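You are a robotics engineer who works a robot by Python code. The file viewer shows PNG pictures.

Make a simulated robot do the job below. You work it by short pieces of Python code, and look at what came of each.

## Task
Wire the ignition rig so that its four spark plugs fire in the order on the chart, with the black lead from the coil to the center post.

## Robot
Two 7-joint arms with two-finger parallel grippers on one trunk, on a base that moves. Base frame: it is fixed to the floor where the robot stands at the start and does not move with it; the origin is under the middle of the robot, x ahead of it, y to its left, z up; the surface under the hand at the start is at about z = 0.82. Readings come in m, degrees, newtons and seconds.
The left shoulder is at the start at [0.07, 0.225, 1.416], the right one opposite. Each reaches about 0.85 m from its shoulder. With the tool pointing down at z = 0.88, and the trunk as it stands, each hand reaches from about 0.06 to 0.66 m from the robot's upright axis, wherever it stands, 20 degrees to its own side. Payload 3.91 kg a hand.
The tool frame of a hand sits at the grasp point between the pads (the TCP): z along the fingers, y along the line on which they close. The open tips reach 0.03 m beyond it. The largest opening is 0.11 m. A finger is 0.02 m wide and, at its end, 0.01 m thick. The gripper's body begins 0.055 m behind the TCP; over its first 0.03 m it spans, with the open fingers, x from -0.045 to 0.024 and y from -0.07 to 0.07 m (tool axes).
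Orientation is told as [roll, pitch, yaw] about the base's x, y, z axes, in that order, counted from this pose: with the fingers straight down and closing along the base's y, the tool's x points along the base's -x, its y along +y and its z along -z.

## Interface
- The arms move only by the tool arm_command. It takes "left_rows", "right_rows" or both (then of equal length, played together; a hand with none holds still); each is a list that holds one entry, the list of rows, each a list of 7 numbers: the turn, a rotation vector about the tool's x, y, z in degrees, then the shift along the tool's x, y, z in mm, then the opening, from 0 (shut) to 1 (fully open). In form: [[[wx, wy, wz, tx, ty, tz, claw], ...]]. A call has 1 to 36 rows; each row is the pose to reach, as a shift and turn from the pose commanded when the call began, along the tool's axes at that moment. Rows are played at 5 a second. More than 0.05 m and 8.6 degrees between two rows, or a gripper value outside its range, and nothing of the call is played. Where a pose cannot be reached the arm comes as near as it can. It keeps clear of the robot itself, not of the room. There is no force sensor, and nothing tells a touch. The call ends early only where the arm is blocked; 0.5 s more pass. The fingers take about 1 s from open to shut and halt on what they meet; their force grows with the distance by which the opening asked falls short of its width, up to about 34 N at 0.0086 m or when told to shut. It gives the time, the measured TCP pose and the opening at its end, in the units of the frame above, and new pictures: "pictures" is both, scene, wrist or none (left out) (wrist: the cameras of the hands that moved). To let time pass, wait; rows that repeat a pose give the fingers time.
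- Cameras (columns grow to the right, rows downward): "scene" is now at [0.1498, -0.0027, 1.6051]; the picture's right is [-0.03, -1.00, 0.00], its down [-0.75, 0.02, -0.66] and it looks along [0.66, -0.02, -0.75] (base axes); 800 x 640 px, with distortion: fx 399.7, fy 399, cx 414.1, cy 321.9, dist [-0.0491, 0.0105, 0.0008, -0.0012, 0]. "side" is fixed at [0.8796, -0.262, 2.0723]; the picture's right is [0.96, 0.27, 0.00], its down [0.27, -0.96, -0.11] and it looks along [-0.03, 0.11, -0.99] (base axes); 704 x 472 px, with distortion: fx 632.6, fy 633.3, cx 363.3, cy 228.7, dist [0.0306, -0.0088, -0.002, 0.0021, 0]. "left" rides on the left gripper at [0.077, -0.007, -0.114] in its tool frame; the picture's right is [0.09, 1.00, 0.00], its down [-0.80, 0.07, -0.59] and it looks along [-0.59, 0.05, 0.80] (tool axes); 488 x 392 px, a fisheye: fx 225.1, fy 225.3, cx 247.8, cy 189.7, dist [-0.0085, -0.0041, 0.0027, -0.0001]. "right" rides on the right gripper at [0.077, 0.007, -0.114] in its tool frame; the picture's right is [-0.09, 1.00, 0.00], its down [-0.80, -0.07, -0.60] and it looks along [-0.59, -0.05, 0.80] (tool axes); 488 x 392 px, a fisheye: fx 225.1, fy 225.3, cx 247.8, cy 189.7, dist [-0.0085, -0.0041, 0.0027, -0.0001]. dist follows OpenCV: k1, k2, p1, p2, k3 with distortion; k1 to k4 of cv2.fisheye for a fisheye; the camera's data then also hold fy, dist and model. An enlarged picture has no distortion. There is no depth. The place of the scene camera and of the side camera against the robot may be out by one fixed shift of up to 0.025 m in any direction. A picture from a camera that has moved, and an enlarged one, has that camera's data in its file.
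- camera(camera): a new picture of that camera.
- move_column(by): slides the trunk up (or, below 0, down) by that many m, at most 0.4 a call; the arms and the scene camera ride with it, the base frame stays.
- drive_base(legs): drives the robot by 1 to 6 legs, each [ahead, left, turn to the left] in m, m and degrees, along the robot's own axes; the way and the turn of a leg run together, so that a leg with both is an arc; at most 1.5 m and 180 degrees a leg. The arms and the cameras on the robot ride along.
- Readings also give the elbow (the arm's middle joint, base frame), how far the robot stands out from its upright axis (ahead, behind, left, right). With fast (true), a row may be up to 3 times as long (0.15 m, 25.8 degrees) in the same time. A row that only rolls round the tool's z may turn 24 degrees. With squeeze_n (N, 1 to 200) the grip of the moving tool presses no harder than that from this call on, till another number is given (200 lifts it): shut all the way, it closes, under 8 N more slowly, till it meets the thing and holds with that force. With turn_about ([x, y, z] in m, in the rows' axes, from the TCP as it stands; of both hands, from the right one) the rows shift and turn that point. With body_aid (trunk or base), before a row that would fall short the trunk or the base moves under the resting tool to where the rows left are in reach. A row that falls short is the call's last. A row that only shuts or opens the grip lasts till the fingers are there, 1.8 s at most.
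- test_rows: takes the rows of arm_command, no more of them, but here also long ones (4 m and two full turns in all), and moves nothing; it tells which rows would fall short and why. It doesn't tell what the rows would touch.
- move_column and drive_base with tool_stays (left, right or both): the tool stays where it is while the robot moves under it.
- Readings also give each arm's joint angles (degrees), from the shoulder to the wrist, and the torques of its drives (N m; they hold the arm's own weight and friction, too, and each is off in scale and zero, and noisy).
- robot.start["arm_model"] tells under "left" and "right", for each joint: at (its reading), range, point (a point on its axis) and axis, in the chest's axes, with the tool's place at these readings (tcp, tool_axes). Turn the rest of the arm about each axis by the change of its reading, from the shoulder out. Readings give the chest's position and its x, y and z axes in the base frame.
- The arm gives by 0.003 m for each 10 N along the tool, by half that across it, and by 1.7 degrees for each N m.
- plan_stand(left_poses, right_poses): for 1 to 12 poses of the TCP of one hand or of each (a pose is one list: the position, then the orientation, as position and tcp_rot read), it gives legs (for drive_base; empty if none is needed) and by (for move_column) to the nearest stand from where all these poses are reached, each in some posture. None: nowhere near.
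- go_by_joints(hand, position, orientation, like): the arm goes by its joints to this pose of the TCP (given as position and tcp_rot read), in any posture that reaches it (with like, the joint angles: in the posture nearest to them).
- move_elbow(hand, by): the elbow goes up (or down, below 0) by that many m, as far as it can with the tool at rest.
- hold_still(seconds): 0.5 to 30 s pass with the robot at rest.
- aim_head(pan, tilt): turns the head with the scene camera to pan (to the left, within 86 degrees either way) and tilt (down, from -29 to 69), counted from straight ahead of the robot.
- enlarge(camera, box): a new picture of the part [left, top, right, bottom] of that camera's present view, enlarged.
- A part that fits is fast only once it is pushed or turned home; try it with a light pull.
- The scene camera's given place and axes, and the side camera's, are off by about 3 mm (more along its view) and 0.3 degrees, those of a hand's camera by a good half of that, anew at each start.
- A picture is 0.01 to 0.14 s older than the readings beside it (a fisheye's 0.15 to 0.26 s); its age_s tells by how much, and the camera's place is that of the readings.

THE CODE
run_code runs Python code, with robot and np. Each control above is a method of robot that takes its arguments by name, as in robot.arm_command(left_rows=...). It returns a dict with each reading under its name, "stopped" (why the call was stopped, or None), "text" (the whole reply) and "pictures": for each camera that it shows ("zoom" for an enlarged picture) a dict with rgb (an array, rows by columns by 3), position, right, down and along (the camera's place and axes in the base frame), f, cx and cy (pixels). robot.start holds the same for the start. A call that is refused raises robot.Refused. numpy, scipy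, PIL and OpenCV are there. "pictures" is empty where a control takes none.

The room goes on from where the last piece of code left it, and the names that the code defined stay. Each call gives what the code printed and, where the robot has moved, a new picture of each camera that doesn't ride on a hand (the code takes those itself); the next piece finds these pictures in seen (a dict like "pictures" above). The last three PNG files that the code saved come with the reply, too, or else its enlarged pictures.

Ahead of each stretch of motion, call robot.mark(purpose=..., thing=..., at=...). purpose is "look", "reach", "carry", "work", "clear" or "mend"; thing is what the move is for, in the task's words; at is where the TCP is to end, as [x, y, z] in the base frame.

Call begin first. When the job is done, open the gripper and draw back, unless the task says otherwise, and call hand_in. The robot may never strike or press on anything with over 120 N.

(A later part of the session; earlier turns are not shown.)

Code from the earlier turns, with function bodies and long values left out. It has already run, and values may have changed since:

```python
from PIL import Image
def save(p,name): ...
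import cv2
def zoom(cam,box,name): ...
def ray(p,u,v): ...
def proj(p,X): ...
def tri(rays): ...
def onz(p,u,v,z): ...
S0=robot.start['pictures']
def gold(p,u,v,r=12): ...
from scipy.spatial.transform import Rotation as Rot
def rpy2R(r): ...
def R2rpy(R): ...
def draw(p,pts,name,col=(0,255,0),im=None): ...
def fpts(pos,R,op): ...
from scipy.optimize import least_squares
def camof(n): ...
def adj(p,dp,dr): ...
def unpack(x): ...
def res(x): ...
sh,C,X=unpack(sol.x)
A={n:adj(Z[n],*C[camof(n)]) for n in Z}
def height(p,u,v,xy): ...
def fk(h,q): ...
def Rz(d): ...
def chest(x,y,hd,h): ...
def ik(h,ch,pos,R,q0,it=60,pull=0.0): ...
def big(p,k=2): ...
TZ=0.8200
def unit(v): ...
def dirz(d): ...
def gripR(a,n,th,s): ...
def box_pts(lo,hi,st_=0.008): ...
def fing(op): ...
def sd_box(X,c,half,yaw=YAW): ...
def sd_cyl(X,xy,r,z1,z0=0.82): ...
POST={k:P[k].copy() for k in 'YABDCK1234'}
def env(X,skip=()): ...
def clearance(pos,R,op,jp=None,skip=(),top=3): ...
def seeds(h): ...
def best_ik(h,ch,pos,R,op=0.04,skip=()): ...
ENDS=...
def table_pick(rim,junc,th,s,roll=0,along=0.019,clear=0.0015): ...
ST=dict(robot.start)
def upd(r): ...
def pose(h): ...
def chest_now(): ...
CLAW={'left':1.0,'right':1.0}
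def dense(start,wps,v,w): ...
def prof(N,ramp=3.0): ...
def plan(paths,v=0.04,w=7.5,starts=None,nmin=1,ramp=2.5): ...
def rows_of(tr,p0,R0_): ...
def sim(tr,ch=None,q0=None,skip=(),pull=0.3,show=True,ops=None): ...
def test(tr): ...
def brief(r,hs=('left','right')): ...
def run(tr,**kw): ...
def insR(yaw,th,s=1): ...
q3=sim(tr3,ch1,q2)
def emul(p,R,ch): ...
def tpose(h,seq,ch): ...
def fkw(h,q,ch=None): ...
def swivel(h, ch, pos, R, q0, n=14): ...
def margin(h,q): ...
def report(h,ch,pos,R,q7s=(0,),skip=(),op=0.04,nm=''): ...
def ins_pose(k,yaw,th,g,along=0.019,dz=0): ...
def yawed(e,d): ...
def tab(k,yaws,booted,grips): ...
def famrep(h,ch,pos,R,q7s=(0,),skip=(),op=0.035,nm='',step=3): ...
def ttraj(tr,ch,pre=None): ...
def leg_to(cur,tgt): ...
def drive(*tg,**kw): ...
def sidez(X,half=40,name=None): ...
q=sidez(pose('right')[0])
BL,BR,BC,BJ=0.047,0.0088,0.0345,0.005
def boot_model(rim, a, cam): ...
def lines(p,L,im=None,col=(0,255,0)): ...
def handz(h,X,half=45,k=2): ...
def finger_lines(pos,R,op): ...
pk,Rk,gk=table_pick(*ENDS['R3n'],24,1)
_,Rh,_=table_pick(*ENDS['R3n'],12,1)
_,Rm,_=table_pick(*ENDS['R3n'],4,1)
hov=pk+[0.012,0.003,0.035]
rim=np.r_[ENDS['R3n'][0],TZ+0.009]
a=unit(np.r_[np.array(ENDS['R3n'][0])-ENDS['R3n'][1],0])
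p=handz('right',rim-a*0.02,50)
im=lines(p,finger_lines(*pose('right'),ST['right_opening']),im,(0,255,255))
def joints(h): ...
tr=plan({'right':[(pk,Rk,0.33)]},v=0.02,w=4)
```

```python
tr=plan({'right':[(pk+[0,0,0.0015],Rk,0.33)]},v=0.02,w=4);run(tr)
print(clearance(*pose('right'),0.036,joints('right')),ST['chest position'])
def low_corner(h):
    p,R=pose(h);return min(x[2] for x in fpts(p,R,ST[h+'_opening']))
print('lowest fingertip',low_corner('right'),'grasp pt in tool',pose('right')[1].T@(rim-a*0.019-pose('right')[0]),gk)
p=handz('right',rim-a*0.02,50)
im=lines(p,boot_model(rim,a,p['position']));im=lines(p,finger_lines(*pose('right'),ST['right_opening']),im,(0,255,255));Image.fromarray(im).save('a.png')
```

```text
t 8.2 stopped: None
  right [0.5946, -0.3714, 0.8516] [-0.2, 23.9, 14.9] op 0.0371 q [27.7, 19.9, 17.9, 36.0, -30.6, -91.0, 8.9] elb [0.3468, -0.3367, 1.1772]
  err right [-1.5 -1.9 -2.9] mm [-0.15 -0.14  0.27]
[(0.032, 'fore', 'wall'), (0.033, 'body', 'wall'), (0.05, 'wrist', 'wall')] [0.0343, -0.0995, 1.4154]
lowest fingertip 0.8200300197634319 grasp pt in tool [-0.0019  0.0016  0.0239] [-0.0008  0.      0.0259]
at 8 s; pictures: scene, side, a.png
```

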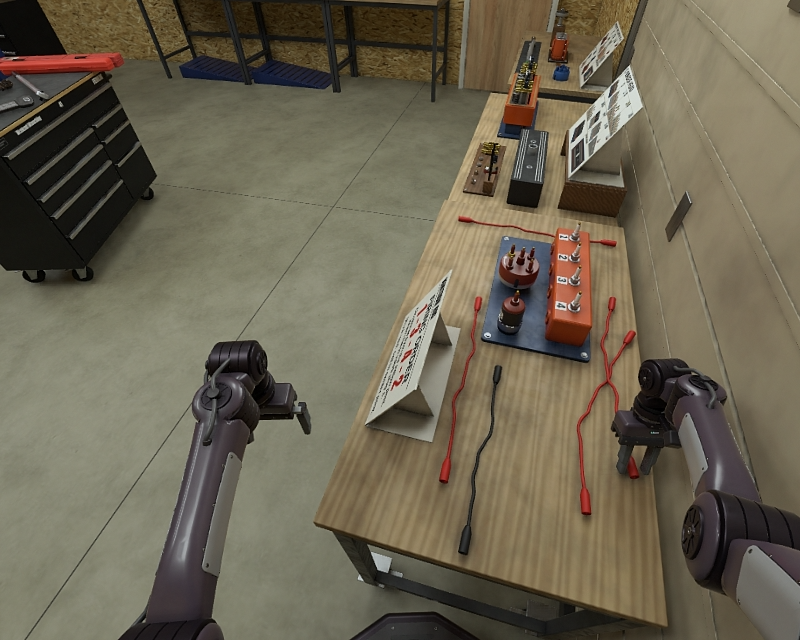

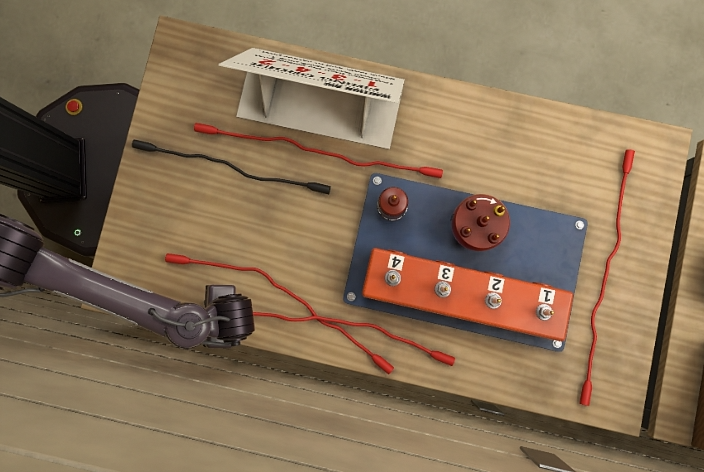

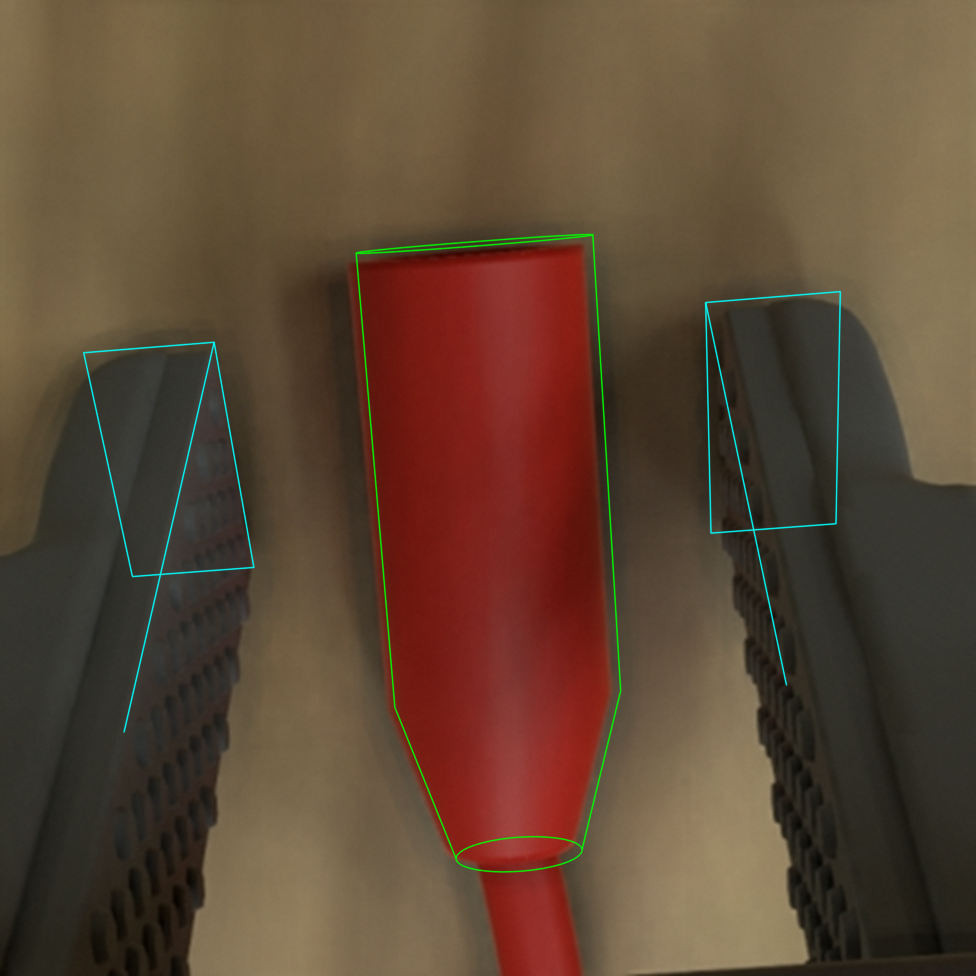

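```python
def rel(h,d=(0,0,0),w=(0,0,0),claw=None,n=1,hold=0,**kw):
    # small move given in base axes (m, deg), relative to the commanded pose
    R=pose(h)[1];c=CLAW[h] if claw is None else claw;rows=[]
    for i in range(1,n+1):
        f=i/n;rows.append([*(R.T@np.array(w,float)*f).round(3).tolist(),*(1000*R.T@np.array(d,float)*f).round(2).tolist(),c])
    rows+=[rows[-1]]*hold
    r=upd(robot.arm_command(**{h+'_rows':[rows]},**kw));CLAW[h]=c;brief(r,[h])
    if r['stopped']:print(r['text'])
    return r
rel('right',(0,0,0.001),claw=0.0,hold=3)
def rollz(d): return Rot.from_euler('z',d,degrees=True).as_matrix()
def fwdR(yaw,down,roll=0): return insR(yaw,down)@rollz(roll)
pk=pose('right')[0];Rk=pose('right')[1]
aT=Rk.T@a;GRIP={'right':dict(rim=Rk.T@(rim-pk),a=aT)}
Rup=fwdR(32,12,-60);print('exit',-Rup@aT)
pup=np.array([0.565,-0.17,1.53])
RL=insR(-35,47);hang=np.array([0.54,-0.10,1.10]);pL=hang-dirz(-35)*0.13+[0,0,0.05]
tr=plan({'right':[(pk+[0.012,0.008,0.045],Rh,0),(np.array([0.62,-0.30,1.06]),fwdR(25,70,-15),0),(np.array([0.61,-0.24,1.30]),fwdR(30,38,-45),0),(pup,Rup,0)],
         'left':[(np.array([0.39,0.22,1.06]),fwdR(0,68),0.8),(pL,RL,0.5)]},v=0.032)
q=sim(tr,pull=0.2);test(tr)
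print([np.round(-R@aT,2) for p,R,c in tr['right'][::4]])
```

```text
t 9.5 stopped: None
  right [0.5947, -0.3695, 0.8539] [-0.2, 24.0, 14.9] op 0.0157 q [27.6, 19.8, 18.2, 36.5, -30.9, -91.5, 9.1] elb [0.3464, -0.3384, 1.1761]
exit [-0.6741  0.5089  0.5353]
right 26 rows err 0.0 limit margin 3 q [  48.   -1.    4.  137.   37. -111. -101.] elbow [ 0.39 -0.2   1.23] [(('fore', 'wall'), (0.025, 2)), (('body', 'wall'), (0.035, 0)), (('wrist', 'wall'), (0.052, 0)), (('cam', 'wall'), (0.068, 9))]
left 26 rows err 0.0 limit margin 4 q [-12. -19. -37. 124.  39. -84. -68.] elbow [0.02 0.02 1.14] [(('fing', 'chart'), (0.101, 0)), (('body', 'chart'), (0.143, 0)), (('body', 'table'), (0.176, 0)), (('cam', 'chart'), (0.18, 1))]
between arms 0.104 25
test: left hand would fall short: row 4, 5, 6, 7, 8, 9, 10, 23, 24, 25, 26 (row 4: the arm would meet the robot's body; short by 0.013 m and 2.0 degrees; another posture of the arm reaches the last pose; with body_aid the robot looks for a place from which the rows are in reach)
right hand would fall short: row 5, 6, 7, 8, 9, 10, 11, 12, 13, 14, 15, 16, 17, 18, 19, 20, 21, 22, 23, 24, 25, 26 (row 5: the arm would meet the robot's body; short by 0.01 m and 2.0 degrees; another posture of the arm reaches the last pose; with body_aid the robot looks for a place from which the rows are in reach)
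[array([0.97, 0.25, 0.03]), array([0.85, 0.31, 0.43]), array([0.5 , 0.51, 0.7 ]), array([0.07, 0.6 , 0.8 ]), array([-0.27,  0.59,  0.76]), array([-0.5 ,  0.55,  0.66]), array([-0.67,  0.51,  0.54])]
at 10 s; pictures: scene, side
```

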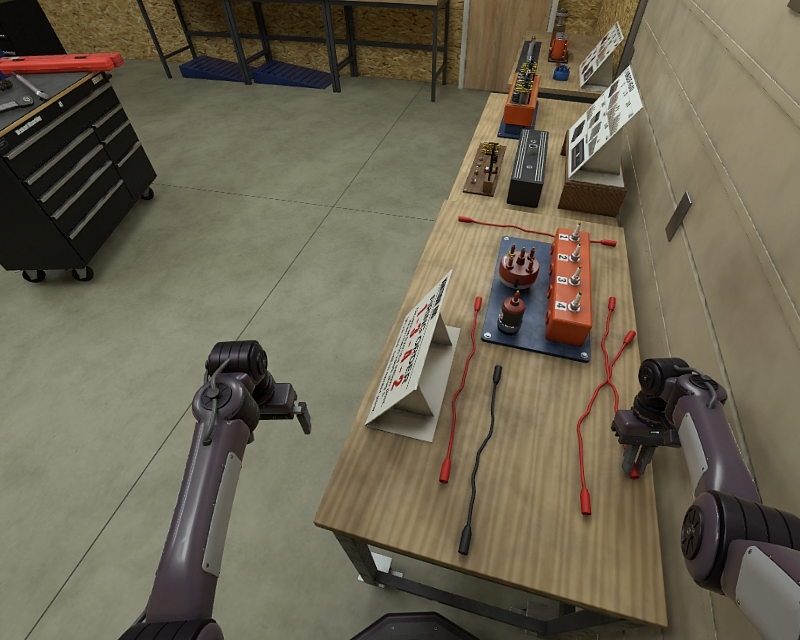

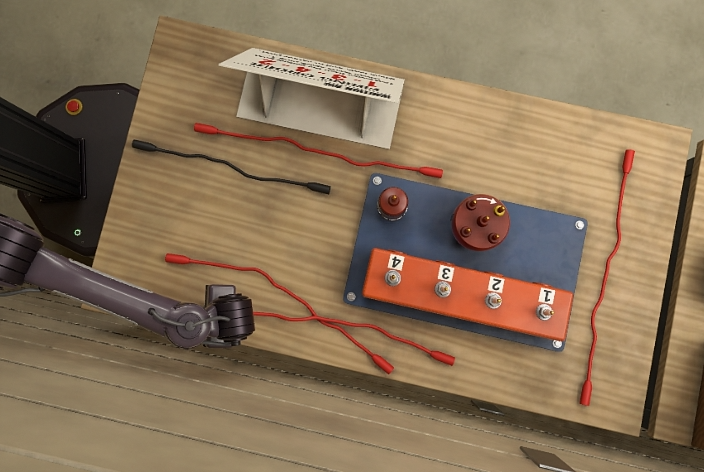

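```python
def rob(ah,lf,z,stand=None):
    if stand is None:
        c,Rc=chest_now();hd=np.degrees(np.arctan2(Rc[1,0],Rc[0,0]));x,y=(c-Rc[:,0]*0.004)[:2]
    else: x,y,hd=stand[:3]
    return np.array([x,y,0])+Rz(hd)@[ah,lf,0]+[0,0,z]
def heading(): Rc=chest_now()[1];return np.degrees(np.arctan2(Rc[1,0],Rc[0,0]))
def jway(h,qa,qb,n=4,ch=None,ca=0,cb=0):
    qa=np.array(qa,float);qb=np.array(qb,float)
    return [(*fkw(h,qa+(qb-qa)*i/n,ch),ca+(cb-ca)*i/n) for i in range(1,n)]
hd=heading();ch=chest_now()
Rup=fwdR(hd+10,3,-58);pup=rob(0.66,-0.17,1.55)
qR,e,jp=ik('right',ch,pup,Rup,[60,10,0,95,0,-60,-60],it=100,pull=0.3);print(np.round(qR),e,jp[3],pup,-Rup@aT)
RL=insR(hd-35,47);pL=rob(0.50,0.10,1.17)
qL,e,jp=ik('left',ch,pL,RL,[10,15,0,110,0,-60,0],it=100,pull=0.3);print(np.round(qL),e,jp[3],pL)
p1=pk+[0.012,0.008,0.04];R1=table_pick(*ENDS['R3n'],12,1)[1]
q1,_,_=ik('right',ch,p1,R1,ST['right_joint angles'])
wR=[(p1,R1,0)]+jway('right',q1,qR,5)+[(pup,Rup,0)]
wL=jway('left',ST['left_joint angles'],qL,3,ca=1,cb=0.5)+[(pL,RL,0.5)]
for w in wR+wL: print(np.round(w[0],3),np.round(R2rpy(w[1])))
tr=plan({'right':wR,'left':wL},v=0.032);sim(tr,pull=0.2);test(tr)
sc=seen['scene'];print('cabinet wheels',onz(sc,83,280,0),onz(sc,146,199,0),onz(sc,32,281,0))
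```

```text
[ 51.  -8.   5. 106. -19. -70. -49.] 7.2256370435883446e-06 [ 0.3875 -0.1687  1.2418] [ 0.7091 -0.0343  1.55  ] [-0.7162  0.4778  0.5087]
[ -1.   6.  -8. 124. -45. -68.  30.] 0.04980527566297101 [0.024  0.1687 1.1171] [0.4662 0.1645 1.17  ]
[ 0.607 -0.362  0.894] [ 0. 12. 15.]
[ 0.697 -0.28   0.981] [-2. -6. 29.]
[ 0.76  -0.199  1.1  ] [-11. -23.  46.]
[ 0.787 -0.126  1.243] [-30. -36.  68.]
[ 0.77  -0.069  1.398] [-59. -39.  95.]
[ 0.709 -0.034  1.55 ] [-86. -32. 118.]
[0.455 0.283 1.003] [  4. -18.  11.]
[0.479 0.229 1.079] [  6. -34.  -0.]
[0.466 0.165 1.17 ] [ -0. -43. -15.]
right 30 rows err 0.0 limit margin 21 q [ 56.  17.  -7. 104. -45. -60.  -2.] elbow [ 0.44 -0.28  1.27] [(('fore', 'wall'), (0.025, 2)), (('body', 'wall'), (0.035, 0)), (('wrist', 'wall'), (0.052, 0)), (('cam', 'wall'), (0.093, 5))]
left 30 rows err 0.0 limit margin 1 q [  4. -18. -12. 122.  53. -92. -79.] elbow [0.09 0.06 1.13] [(('fing', 'chart'), (0.102, 0)), (('body', 'chart'), (0.138, 16)), (('cam', 'chart'), (0.171, 13)), (('wrist', 'chart'), (0.173, 18))]
between arms 0.315 28
test: every row is in reach
cabinet wheels [1.1871 2.3998 0.    ] [2.0293 2.6924 0.    ] [1.0801 2.7052 0.    ]
at 10 s; pictures: scene, side
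```

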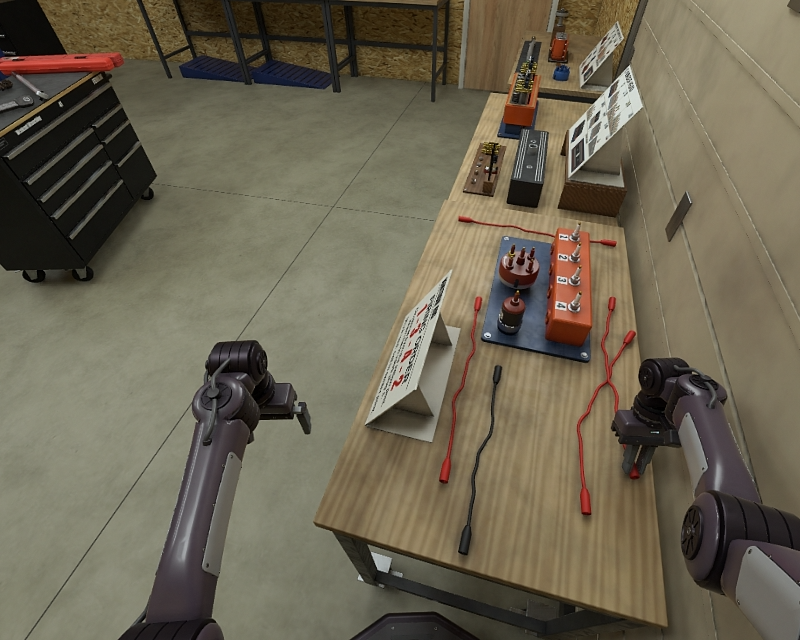

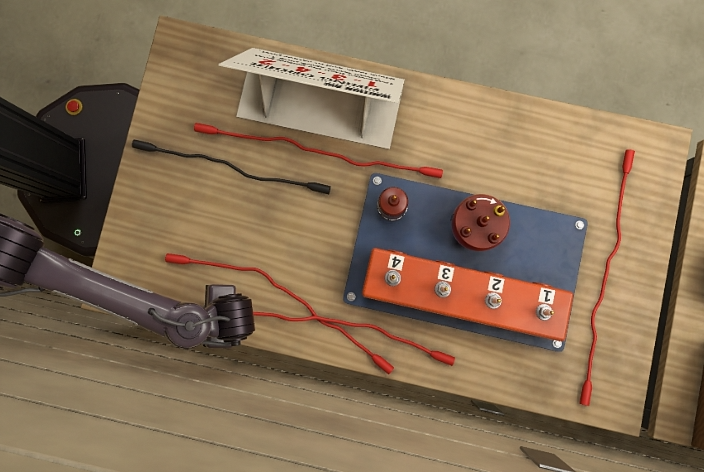

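```python
Rup=fwdR(hd+8,3,-58);pup=rob(0.66,-0.21,1.55)
RL=insR(hd-30,45);pL=rob(0.55,0.11,1.14)
wR=[(p1,R1,0),(np.array([0.675,-0.335,1.0]),fwdR(17,78,-10),0),(np.array([0.745,-0.31,1.18]),fwdR(18,48,-32),0),(np.array([0.76,-0.26,1.37]),fwdR(22,22,-50),0),(pup,Rup,0)]
wL=[(np.array([0.47,0.285,1.01]),fwdR(12,68),0.8),(pL,RL,0.5)]
tr=plan({'right':wR,'left':wL},v=0.032);sim(tr,pull=0.2)
t=robot.test_rows(**{h+'_rows':[rows_of(x,*pose(h))] for h,x in tr.items()})['text'];print(t)
if t.startswith('every'):
    robot.mark(purpose='carry',thing='red lead, lifted clear by one boot',at=pup.tolist())
    run(tr)
```

```text
right 29 rows err 0.0 limit margin 12 q [ 53.   7.   6. 104. -43. -65. -20.] elbow [ 0.42 -0.24  1.25] [(('fore', 'wall'), (0.024, 2)), (('body', 'wall'), (0.036, 0)), (('cam', 'wall'), (0.039, 12)), (('wrist', 'wall'), (0.052, 0))]
left 29 rows err 0.0 limit margin 11 q [ 13.  -5.   7. 109. -72. -69.  39.] elbow [0.11 0.14 1.13] [(('fing', 'chart'), (0.102, 0)), (('body', 'chart'), (0.143, 0)), (('body', 'table'), (0.174, 0)), (('cam', 'chart'), (0.177, 1))]
between arms 0.266 21
every row is in reach
t 18.6 stopped: None
  right [0.7234, -0.0711, 1.5509] [-86.8, -32.0, 116.2] op 0.0157 q [51.9, 1.9, 8.1, 106.0, -38.3, -67.1, -28.0] elb [0.4103, -0.2126, 1.2487]
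  left [0.5094, 0.1906, 1.1404] [-0.3, -45.0, -9.7] op 0.0556 q [11.3, -9.9, 10.4, 109.9, -70.7, -72.2, 33.3] elb [0.1066, 0.1163, 1.1287]
  err right [0.6 0.7 0.9] mm [ 0.17 -0.23 -0.16]
  err left [-0.4 -0.4  0.4] mm [-0.21  0.04  0.03]
at 19 s; pictures: scene, side
```

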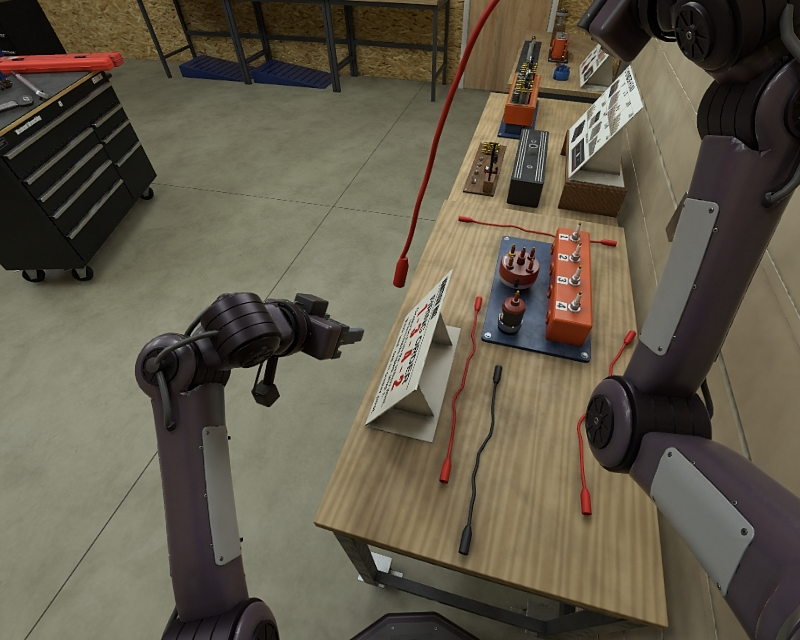

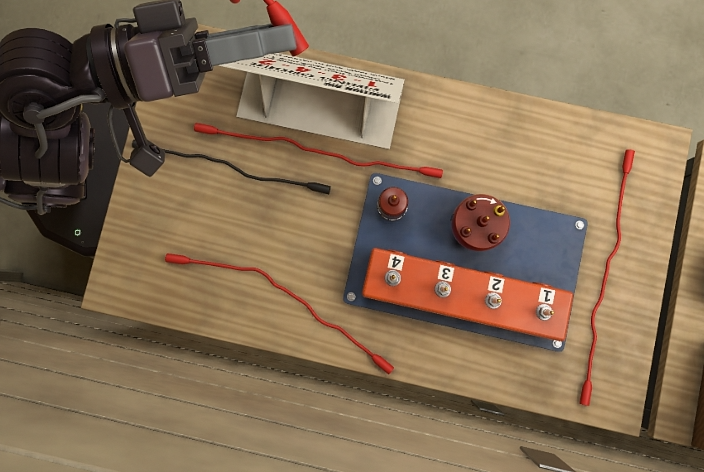

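```python
H0=np.array([0,0,0.]);SC0=S0['scene']
def scadj(p,mode='rob'):
    # the scene camera's mount error rides with the head; the common shift is kept in the base frame
    B0=np.stack([SC0['right'],SC0['down'],SC0['along']],1);B=np.stack([p['right'],p['down'],p['along']],1);M=B@B0.T
    return adj(p,sh+M@(C['scene'][0]-sh),M@C['scene'][1])
def scenez(X,half=40):
    p0=robot.camera(camera='scene')['pictures']['scene'];u,v=proj(scadj(p0),X)[0]
    return scadj(robot.enlarge(camera='scene',box=[int(u-half*1.25),int(v-half),int(u+half*1.25),int(v+half)])['pictures']['zoom'])
sc=scadj(robot.camera(camera='scene')['pictures']['scene'])
pl=robot.camera(camera='left')['pictures']['left'];pr=robot.camera(camera='right')['pictures']['right']
Image.fromarray(np.hstack([big(pl)['rgb'],big(pr)['rgb']])).save('a.png')
p,R=pose('right');rimw=p+R@GRIP['right']['rim'];aw=R@GRIP['right']['a']
q=sidez(rimw,40);im=lines(q,boot_model(rimw,aw,q['position']));im=lines(q,finger_lines(p,R,0.0157),im,(0,255,255));Image.fromarray(im).save('b.png')
q=handz('right',rimw-aw*0.02,50);im=lines(q,boot_model(rimw,aw,q['position']));Image.fromarray(im).save('c.png')
print(tri([ray(sc,402,262),ray(A['side'],235,-2)]))
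```

```text
(array([0.584 , 0.0959, 1.2344]), [0.00514316193786105, 0.005143161937860934])
at 24 s; pictures: a.png, b.png, c.png
```

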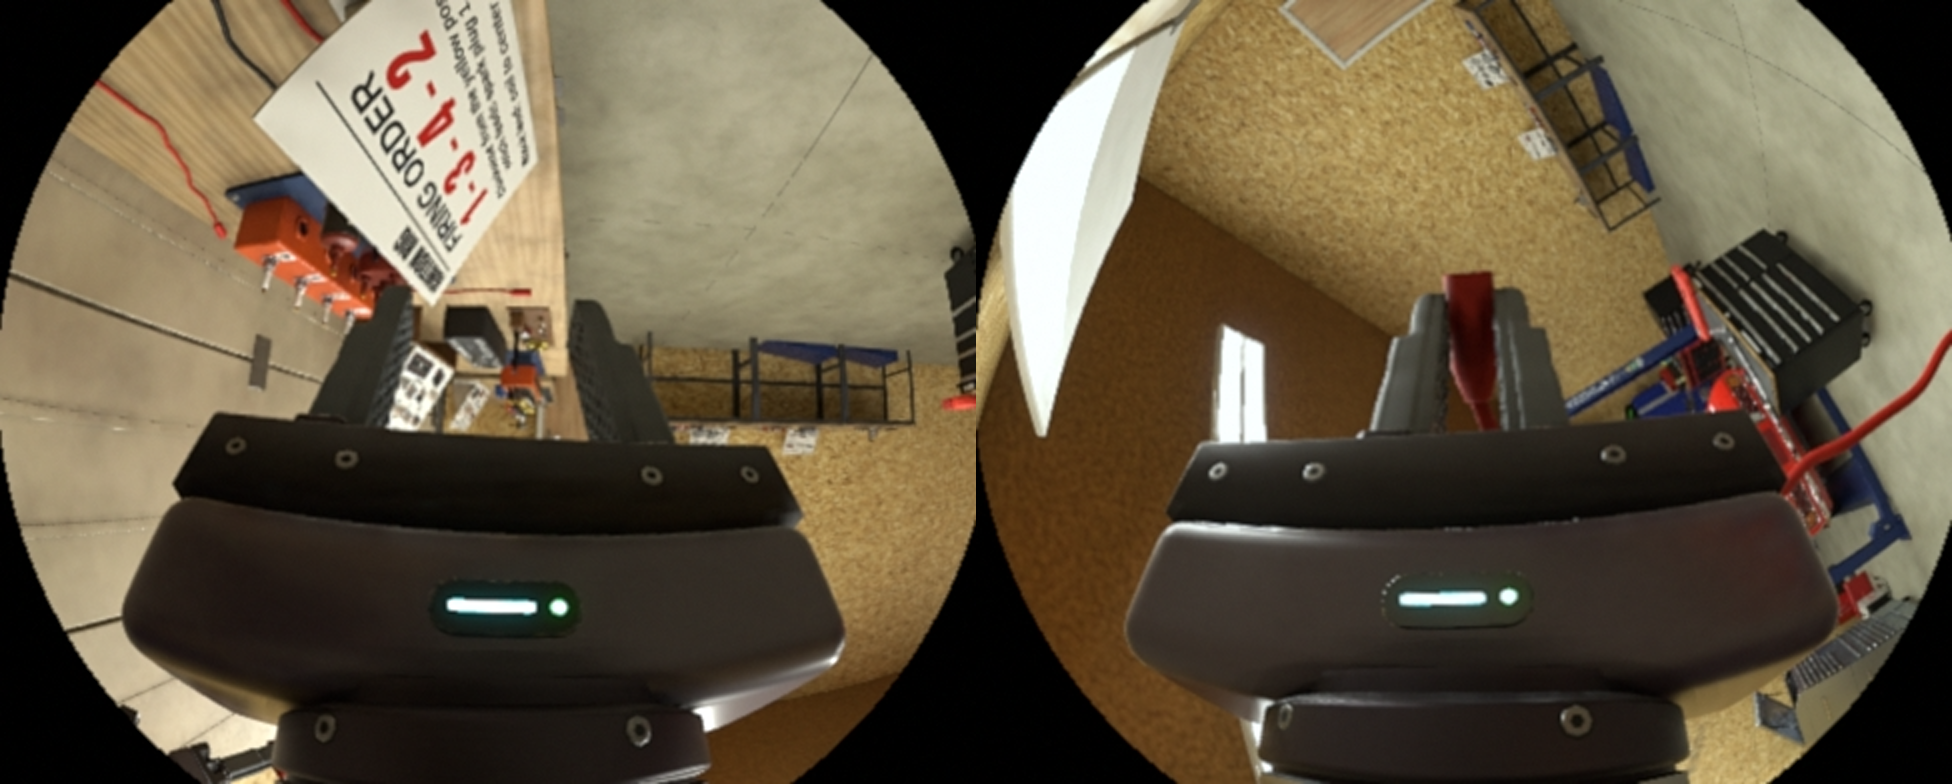

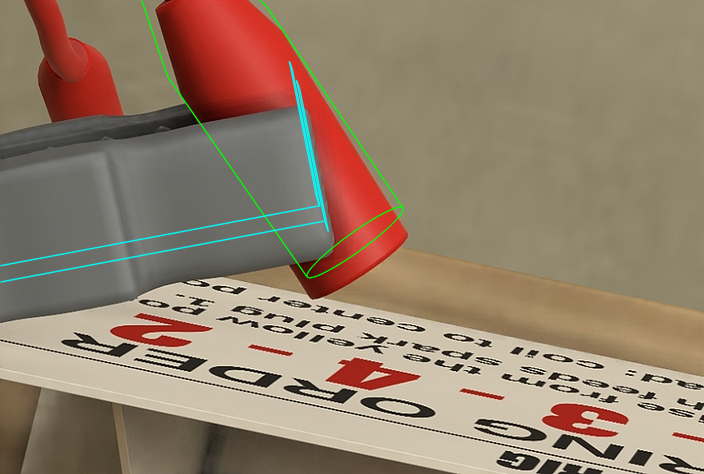

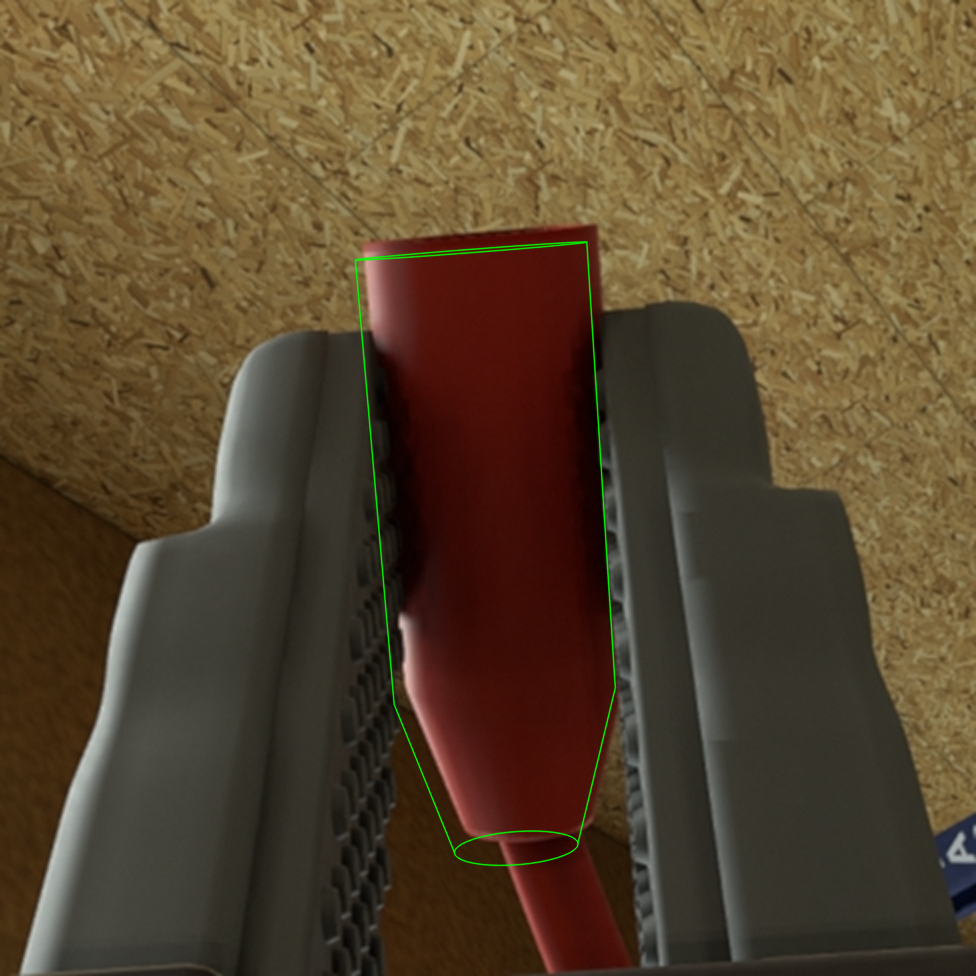

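```python
from scipy.ndimage import map_coordinates,gaussian_filter
def sil(rim,a,cam):
    # silhouette samples with an inner point for each
    a=unit(a);v=rim-a*0.02-cam;e1=unit(np.cross(a,v));e2=np.cross(a,e1)
    if e2@v<0:e2=-e2
    S=[];I=[];dist=np.linalg.norm(np.cross(a,v));k=BR/dist
    for sg in(1,-1):
        n=sg*e1*np.sqrt(1-k*k)-e2*k
        for s in np.linspace(0.0015,BC-0.0015,16): S.append(rim-a*s+BR*n);I.append(rim-a*s+0.5*BR*n)
        if abs(unit(v)@a)<0.8:
            for f in(0.2,0.4,0.6,0.8):
                s=BC+f*(BL-BC);r=BR+f*(BJ-BR);S.append(rim-a*s+r*n);I.append(rim-a*s+0.5*r*n)
    side=1 if (rim-cam)@a<0 else -1
    for t in np.linspace(-1.2,1.2,14):
        n=np.sin(t)*e1+side*np.cos(t)*e2;S.append(rim+BR*n);I.append(rim+BR*(np.sin(t)*e1*(1-0.3*abs(unit(v)@a))+side*np.cos(t)*e2*0.7)-a*0.003)
    return np.array(S),np.array(I)
def occluded(X,cam):
    oc=np.zeros(len(X),bool)
    for h in('left','right'):
        p,R=pose(h);op=ST[h+'_opening'];o=(cam-p)@R;E=(X-p)@R
        bx=[([-.026,-.064,-.11],[.026,.064,-.054])]
        for s in(1,-1):
            y=sorted([s*(op/2+0.0012),s*(op/2+0.0105)]);bx.append(([-.0105,y[0],-0.06],[.0105,y[1],.0305]))
            y=sorted([s*(op/2+0.0012),s*(op/2+0.0155)]);bx.append(([-.011,y[0],-0.06],[.011,y[1],.006]))
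        for lo,hi in bx:
            D=E-o;t1=(np.array(lo)-o)/(D+1e-12);t2=(np.array(hi)-o)/(D+1e-12);tn=np.minimum(t1,t2).max(1);tf=np.maximum(t1,t2).min(1)
            oc|=(tn<tf)&(tn<1.0)&(tf>0)
    return oc
def inside_score(im,black):
    f=gaussian_filter(im.astype(float),(0.8,0.8,0))+4
    if black: 
        m=f.mean(2);sat=(f.max(2)-f.min(2))/f.max(2);return np.clip((0.36-sat)/0.2,0,1)*np.clip((105-m)/35,0,1),f
    return np.clip((0.50-f[...,1]/f[...,0])/0.28,0,1),f
def edges(p,S,I,w,black,cache):
    key=id(p)
    if key not in cache: cache[key]=inside_score(p['rgb'],black)
    sc_,f=cache[key];U=proj(p,S);V=proj(p,I);N=U-V;N/=np.linalg.norm(N,axis=1)[:,None];t=np.arange(-w,w+.01,0.5);out=[]
    oc=occluded(S,p['position'])
    for i,(u,n) in enumerate(zip(U,N)):
        if oc[i]:continue
        Q=u+t[:,None]*n
        if Q.min()<1 or Q[:,0].max()>sc_.shape[1]-2 or Q[:,1].max()>sc_.shape[0]-2:continue
        s=map_coordinates(sc_,[Q[:,1],Q[:,0]],order=1);L=np.stack([np.log(map_coordinates(f[...,c],[Q[:,1],Q[:,0]],order=1)) for c in range(3)],1)
        k=4;g=np.zeros(len(t));g[k:-k]=(np.maximum(0,s[:-2*k]-s[2*k:])+0.35*np.linalg.norm(L[2*k:]-L[:-2*k],axis=1))*(s[:-2*k]>0.45)
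        j=int(np.argmax(g*np.exp(-0.5*(t/w/0.9)**2)))
        if g[j]>0.15 and k<j<len(t)-k-1:
            wj=g[j-2:j+3];out.append((i,u+n*(t[j-2:j+3]@wj/wj.sum()),n,min(1,g[j]/0.6)))
    return out
def fit_boot(pics,rim,a,black=False,prior=(0.01,15),ws=(0.004,0.002,0.001,0.0007),plane=None,name='a.png',extra=None,crop=0.045):
    rim0=np.array(rim,float);a0=unit(a);b1=unit(np.cross(a0,[0.3,0.9,0.1]));b2=np.cross(a0,b1);x=np.zeros(5);cache={}
    par=lambda x:(rim0+x[:3]*1e-3,unit(a0+np.radians(x[3])*b1+np.radians(x[4])*b2))
    for wm in ws:
        r_,a_=par(x);E=[]
        for p in pics:
            mm=np.linalg.norm(r_-p['position'])/p['f'];E.append((p,mm,edges(p,*sil(r_,a_,p['position']),max(4,wm/mm),black,cache)))
        def rs(x):
            r_,a_=par(x);o=list(x[:3]*1e-3/prior[0])+list(x[3:]/prior[1])
            if plane is not None: o+=[(r_-a_*0.02-plane[0])@plane[1]/0.001,a_@plane[1]/0.01]
            for p,mm,e in E:
                if e:
                    U=proj(p,sil(r_,a_,p['position'])[0]);o+=[w*((U[min(i,len(U)-1)]-u)@n)*mm/0.0003 for i,u,n,w in e]
            return np.array(o)
        so=least_squares(rs,x,loss='cauchy',f_scale=max(1,wm/0.001));x=so.x
    r_,a_=par(x);tiles=[]
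    for p,mm,e in E:
        c=proj(p,r_-a_*0.018)[0];hw=crop/mm;k=480/(2*hw)
        q=dict(p);M=np.array([[k,0,240-k*c[0]],[0,k,240-k*c[1]]]);q['rgb']=cv2.warpAffine(p['rgb'],M,(480,480),flags=cv2.INTER_CUBIC);q['f']=p['f']*k;q['cx']=k*p['cx']+M[0,2];q['cy']=k*p['cy']+M[1,2]
        im=lines(q,boot_model(r_,a_,p['position']))
        if extra: im=lines(q,extra,im,(0,255,255))
        for i,u,n,w in e: cv2.circle(im,tuple(np.round(k*u+M[:,2]).astype(int).tolist()),1,(255,255,0),-1)
        tiles.append(im)
    Image.fromarray(np.hstack(tiles)).save(name)
    sd=np.sqrt(np.diag(np.linalg.inv(so.jac.T@so.jac)))
    print('boot rim',r_,'axis',a_,'tilt',round(np.degrees(np.arccos(abs(a_[2]))),1),'moved',np.round(x,1),'sd',np.round(sd,2),'n',[len(e) for _,_,e in E])
    return r_,a_
X=np.array([0.584,0.096,1.215]);q1=scenez(X,40);q2=sidez(X,40)
Image.fromarray(q1['rgb']).save('a.png');Image.fromarray(q2['rgb']).save('b.png')
q3=scenez(POST['C'],60);draw(q3,list(POST.values()),'c.png');print(robot.camera(camera='side')['text'][:200])
```

```text
Traceback (most recent call last):
  File "code31", line 77, in <module>
    X=np.array([0.584,0.096,1.215]);q1=scenez(X,40);q2=sidez(X,40)
                                                       ~~~~~^^^^^^
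  File "code23", line 3, in sidez
    u,v=proj(A['side'],X)[0];p=robot.enlarge(camera='side',box=[int(u-half*1.49),int(v-half),int(u+half*1.49),int(v+half)])['pictures']['zoom'];return adj(p,*C['side'])
                               ~~~~~~~~~~~~~^^^^^^^^^^^^^^^^^^^^^^^^^^^^^^^^^^^^^^^^^^^^^^^^^^^^^^^^^^^^^^^^^^^^^^^^^^^^^^^
Refused: -39 is not a number from 0 to 472
at 28 s; pictures: 088_zoom.png
```

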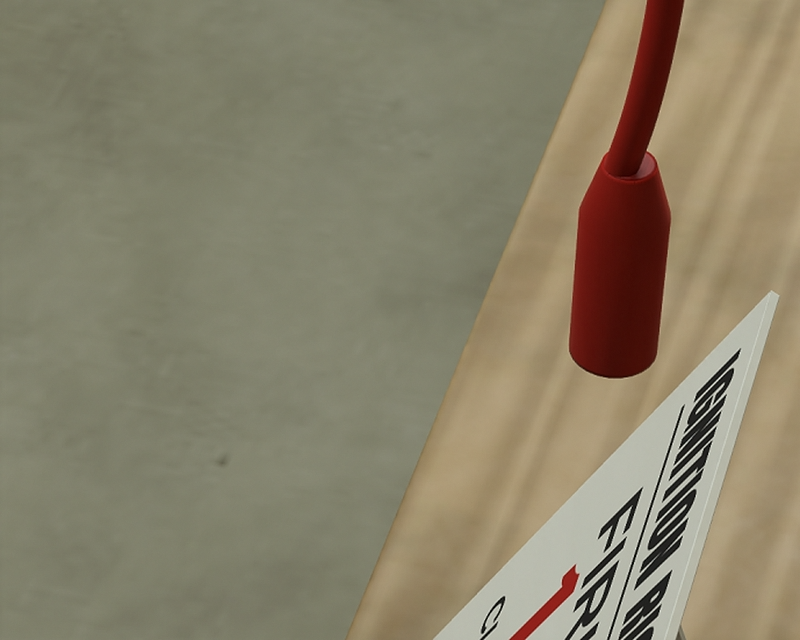

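```python
def clampbox(u,v,hw,hh,W,Hh):
    u=min(max(u,hw),W-hw);v=min(max(v,hh),Hh-hh);return [int(u-hw),int(v-hh),int(u+hw),int(v+hh)]
def sidez(X,half=40):
    u,v=proj(A['side'],X)[0];return adj(robot.enlarge(camera='side',box=clampbox(u,v,half*1.49,half,704,472))['pictures']['zoom'],*C['side'])
def scenez(X,half=53):
    p0=robot.camera(camera='scene')['pictures']['scene'];u,v=proj(scadj(p0),X)[0]
    return scadj(robot.enlarge(camera='scene',box=clampbox(u,v,half*1.25,half,800,640))['pictures']['zoom'])
def handz(h,X,half=45,k=2):
    p0=robot.camera(camera=h)['pictures'][h];u,v=proj(p0,X)[0]
    p=robot.enlarge(camera=h,box=clampbox(u,v,half,half,488,392))['pictures']['zoom'];return big(p,k) if k>1 else p
def track(box,n=14):
    o=[]
    for i in range(n):
        r=robot.camera(camera='scene');im=r['pictures']['scene']['rgb'][box[1]:box[3],box[0]:box[2]].astype(float)+3
        m=(im[...,1]/im[...,0]<0.35)&(im[...,0]>60);m=cv2.erode(m.astype(np.uint8),np.ones((7,7)))>0;ys,xs=np.nonzero(m)
        o.append((r.get('time'),round(xs.mean()+box[0],1),round(ys.mean()+box[1],1)) if len(xs) else None)
    print(o,r['text'][:80]);return o
track([370,230,460,310]);
```

```text
[(None, np.float64(435.1), np.float64(266.4)), (None, np.float64(435.3), np.float64(266.1)), (None, np.float64(435.5), np.float64(266.2)), (None, np.float64(435.6), np.float64(266.1)), (None, np.float64(435.6), np.float64(266.1)), (None, np.float64(435.8), np.float64(266.6)), (None, np.float64(435.8), np.float64(266.4)), (None, np.float64(435.8), np.float64(266.4)), (None, np.float64(435.8), np.float64(266.2)), (None, np.float64(435.8), np.float64(266.5)), (None, np.float64(435.8), np.float64(266.2)), (None, np.float64(435.8), np.float64(266.6)), (None, np.float64(435.8), np.float64(266.5)), (None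, np.float64(435.8), np.float64(266.6))] taken
at 33 s; pictures: none, as the robot has not moved
```

```python
sc=scadj(robot.camera(camera='scene')['pictures']['scene']);o,d=ray(sc,435.8,266.4);X=o+d*(1.2-o[2])/d[2];print(X)
q1=scenez(X);q2=sidez(X,40);q3=handz('left',X,50,1)
Image.fromarray(q1['rgb']).save('a.png');Image.fromarray(q2['rgb']).save('b.png');Image.fromarray(robot.camera(camera='left')['pictures']['left']['rgb']).save('c.png')
```

```text
[0.6307 0.0625 1.2   ]
at 38 s; pictures: a.png, b.png, c.png
```

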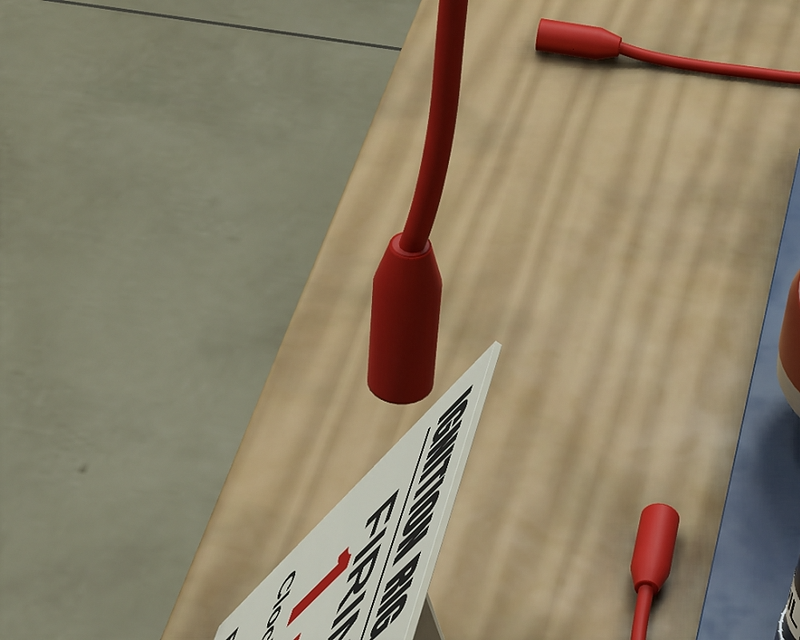

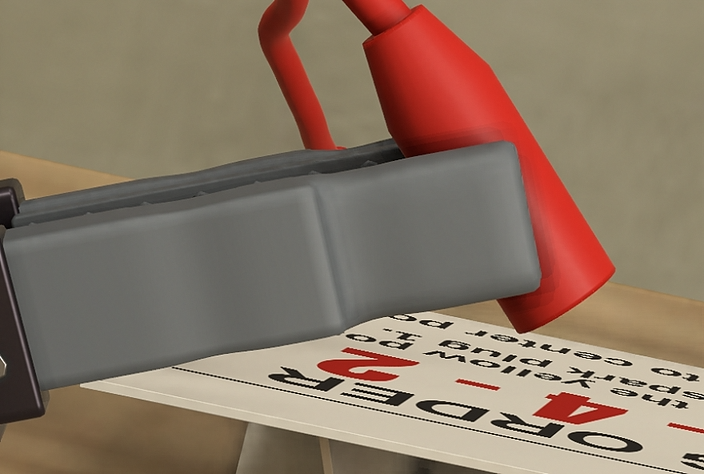

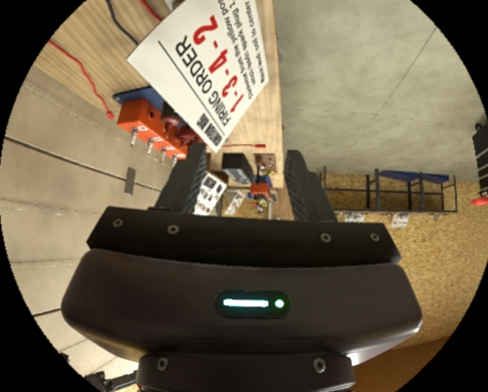

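```python
J,e=tri([ray(q1,411,243),ray(q2,323,157)]);print(J,e)
rim_h,a_h=fit_boot([q1],J+[0,0,-BL],[0,0,-1],prior=(0.004,15),ws=(0.008,0.004,0.002,0.001))
def air_grip(rim,a,yaw,th=47,along=0.0225,gz=0.018):
    n=dirz(yaw);n=unit(n-a*(n@a));R=gripR(a,n,th,1);return rim-a*along-R[:,2]*gz,R,n
pg,Rg,n=air_grip(rim_h,a_h,heading()-45)
tr=plan({'left':[(pg-n*0.05,Rg,0.45),(pg,Rg,0.45)]});sim(tr,pull=0.2);test(tr);print(pg,R2rpy(Rg))
```

```text
[0.6282 0.061  1.2296] [0.0008798352112205857, 0.0008798352112204258]
boot rim [0.6425 0.0649 1.1696] axis [ 0.0432  0.0256 -0.9987] tilt 2.9 moved [ 14.3   3.9 -13.    1.9  -2.2] sd [3.15 0.82 2.93 2.99 1.91] n [54]
left 8 rows err 0.0021 limit margin 1 q [ 38.  -8. -12.  83. -65. -67.  39.] elbow [0.22 0.16 1.19] [(('fing', 'chart'), (0.118, 1)), (('body', 'chart'), (0.161, 0)), (('cam', 'chart'), (0.184, 0))]
test: every row is in reach
[0.6298 0.0692 1.2049] [  3.3402 -44.5775 -27.2926]
at 42 s; pictures: scene, side, a.png
```

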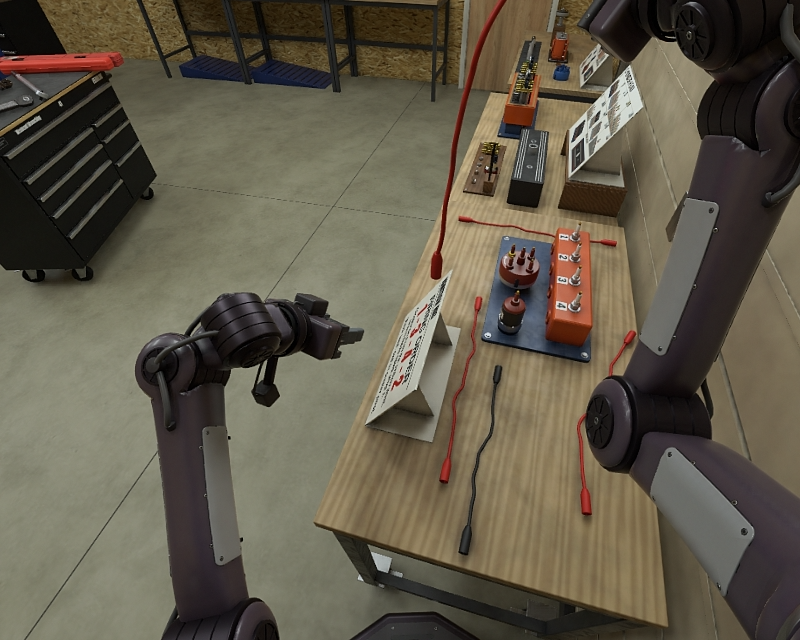

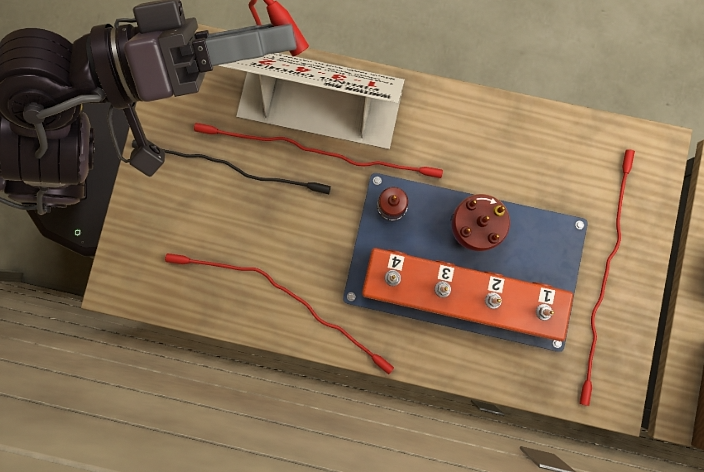

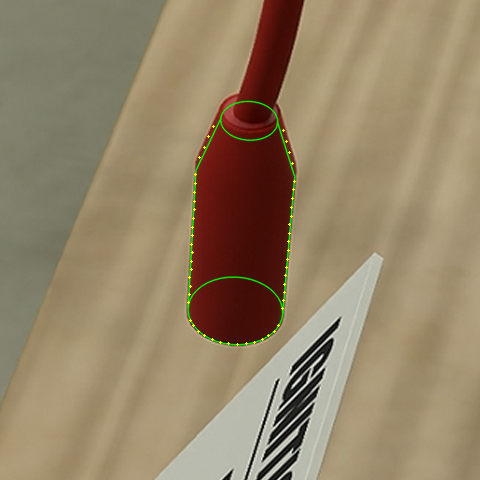

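```python
a_h=unit([0.02,0.02,-1]);rim_h=J+a_h*BL
pg,Rg,n=air_grip(rim_h,a_h,heading()-42)
robot.mark(purpose='reach',thing='free boot of the red lead',at=pg.tolist())
tr=plan({'left':[(pg-n*0.05,Rg,0.42)]});run(tr)
q1=scenez(rim_h-a_h*0.02);q3=handz('left',rim_h-a_h*0.02,42,1)
rim_h,a_h=fit_boot([q1,q3],rim_h,a_h,prior=(0.01,15),ws=(0.008,0.004,0.002,0.001,0.0007))
```

```text
t 45.4 stopped: None
  left [0.5686, 0.0838, 1.2183] [2.3, -43.5, -23.4] op 0.0469 q [53.4, 22.2, -42.6, 100.0, -75.2, -41.9, 89.0] elb [0.2042, 0.3126, 1.2573]
  err left [-2.1 -0.7  0.7] mm [0.21 0.04 0.13]
boot rim [0.6296 0.0645 1.179 ] axis [-0.0217  0.0193 -0.9996] tilt 1.7 moved [ 0.4  2.6 -3.6 -2.3  0.8] sd [0.41 0.14 0.12 0.8  0.24] n [37, 53]
at 46 s; pictures: scene, side, a.png
```

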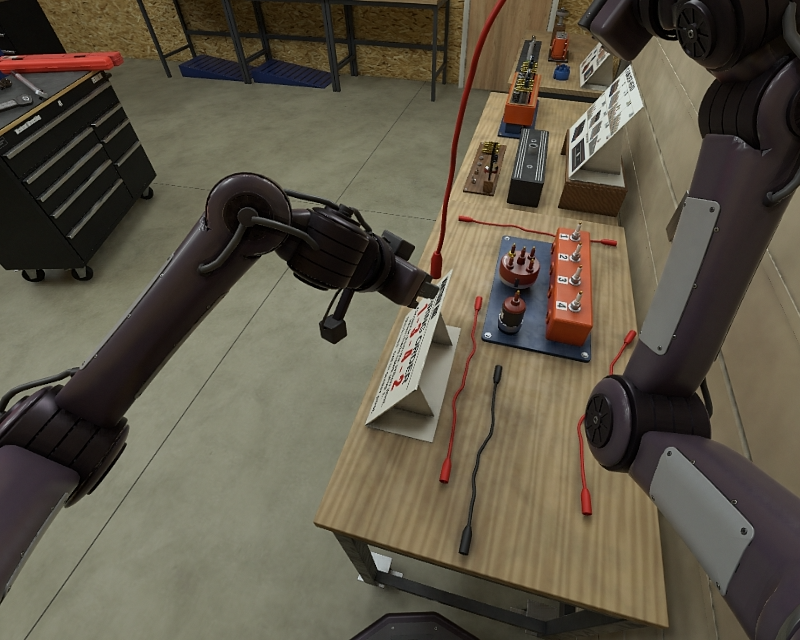

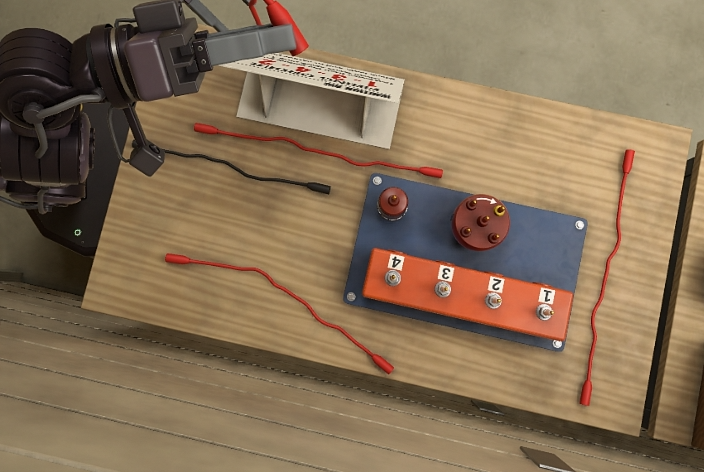

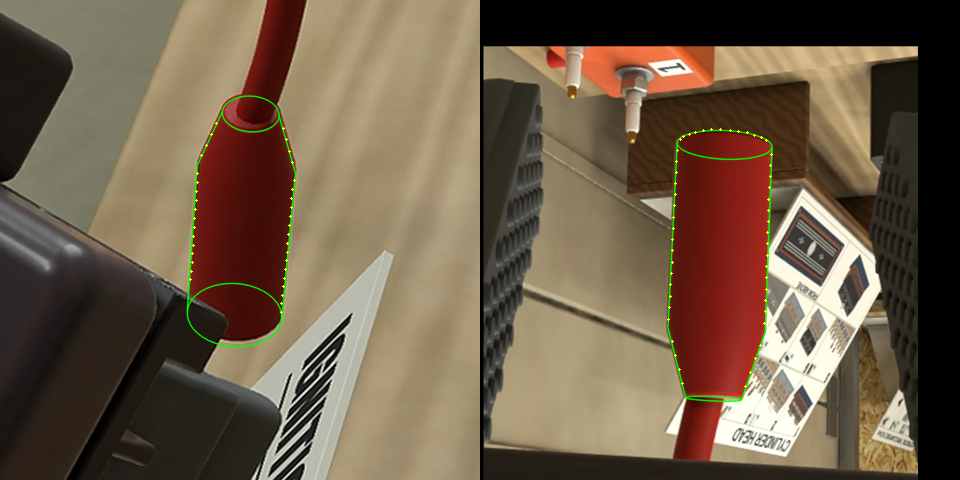

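```python
a_h=unit([-0.01,0.019,-1]);rim_h=rim_h+dirz(20)*0.001
pg,Rg,n=air_grip(rim_h,a_h,heading()-42)
tr=plan({'left':[(pg,Rg,0.38)]},v=0.025);tr['left']+=[(pg,Rg,0.0)];run(tr)
p,R=pose('left');q1=scenez(rim_h-a_h*0.02);q3=handz('left',rim_h-a_h*0.02,45,1)
rim_h,a_h=fit_boot([q1,q3],rim_h,a_h,prior=(0.003,5),plane=(p,R[:,1]),extra=finger_lines(p,R,ST['left_opening']))
GRIP['left']=dict(rim=R.T@(rim_h-p),a=R.T@a_h);print(GRIP)
```

```text
t 51.9 stopped: None
  left [0.6203, 0.0705, 1.2157] [0.8, -42.1, -22.8] op 0.0164 q [58.9, 14.8, -45.1, 85.0, -71.0, -40.8, 82.2] elb [0.2383, 0.2848, 1.2753]
  err left [0.8 1.7 0.8] mm [-0.2   0.04 -0.32]
boot rim [0.6343 0.0645 1.1768] axis [ 0.0303  0.005  -0.9995] tilt 1.8 moved [ 3.8 -0.3 -2.2  2.4  0. ] sd [1.44 0.48 0.7  2.23 0.29] n [0, 42]
{'right': {'rim': array([ 0.015 , -0.0001,  0.0339]), 'a': array([0.9135, 0.0047, 0.4067])}, 'left': {'rim': array([ 0.0148, -0.0006,  0.0391]), 'a': array([0.6508, 0.0057, 0.7592])}}
at 52 s; pictures: scene, side, a.png
```

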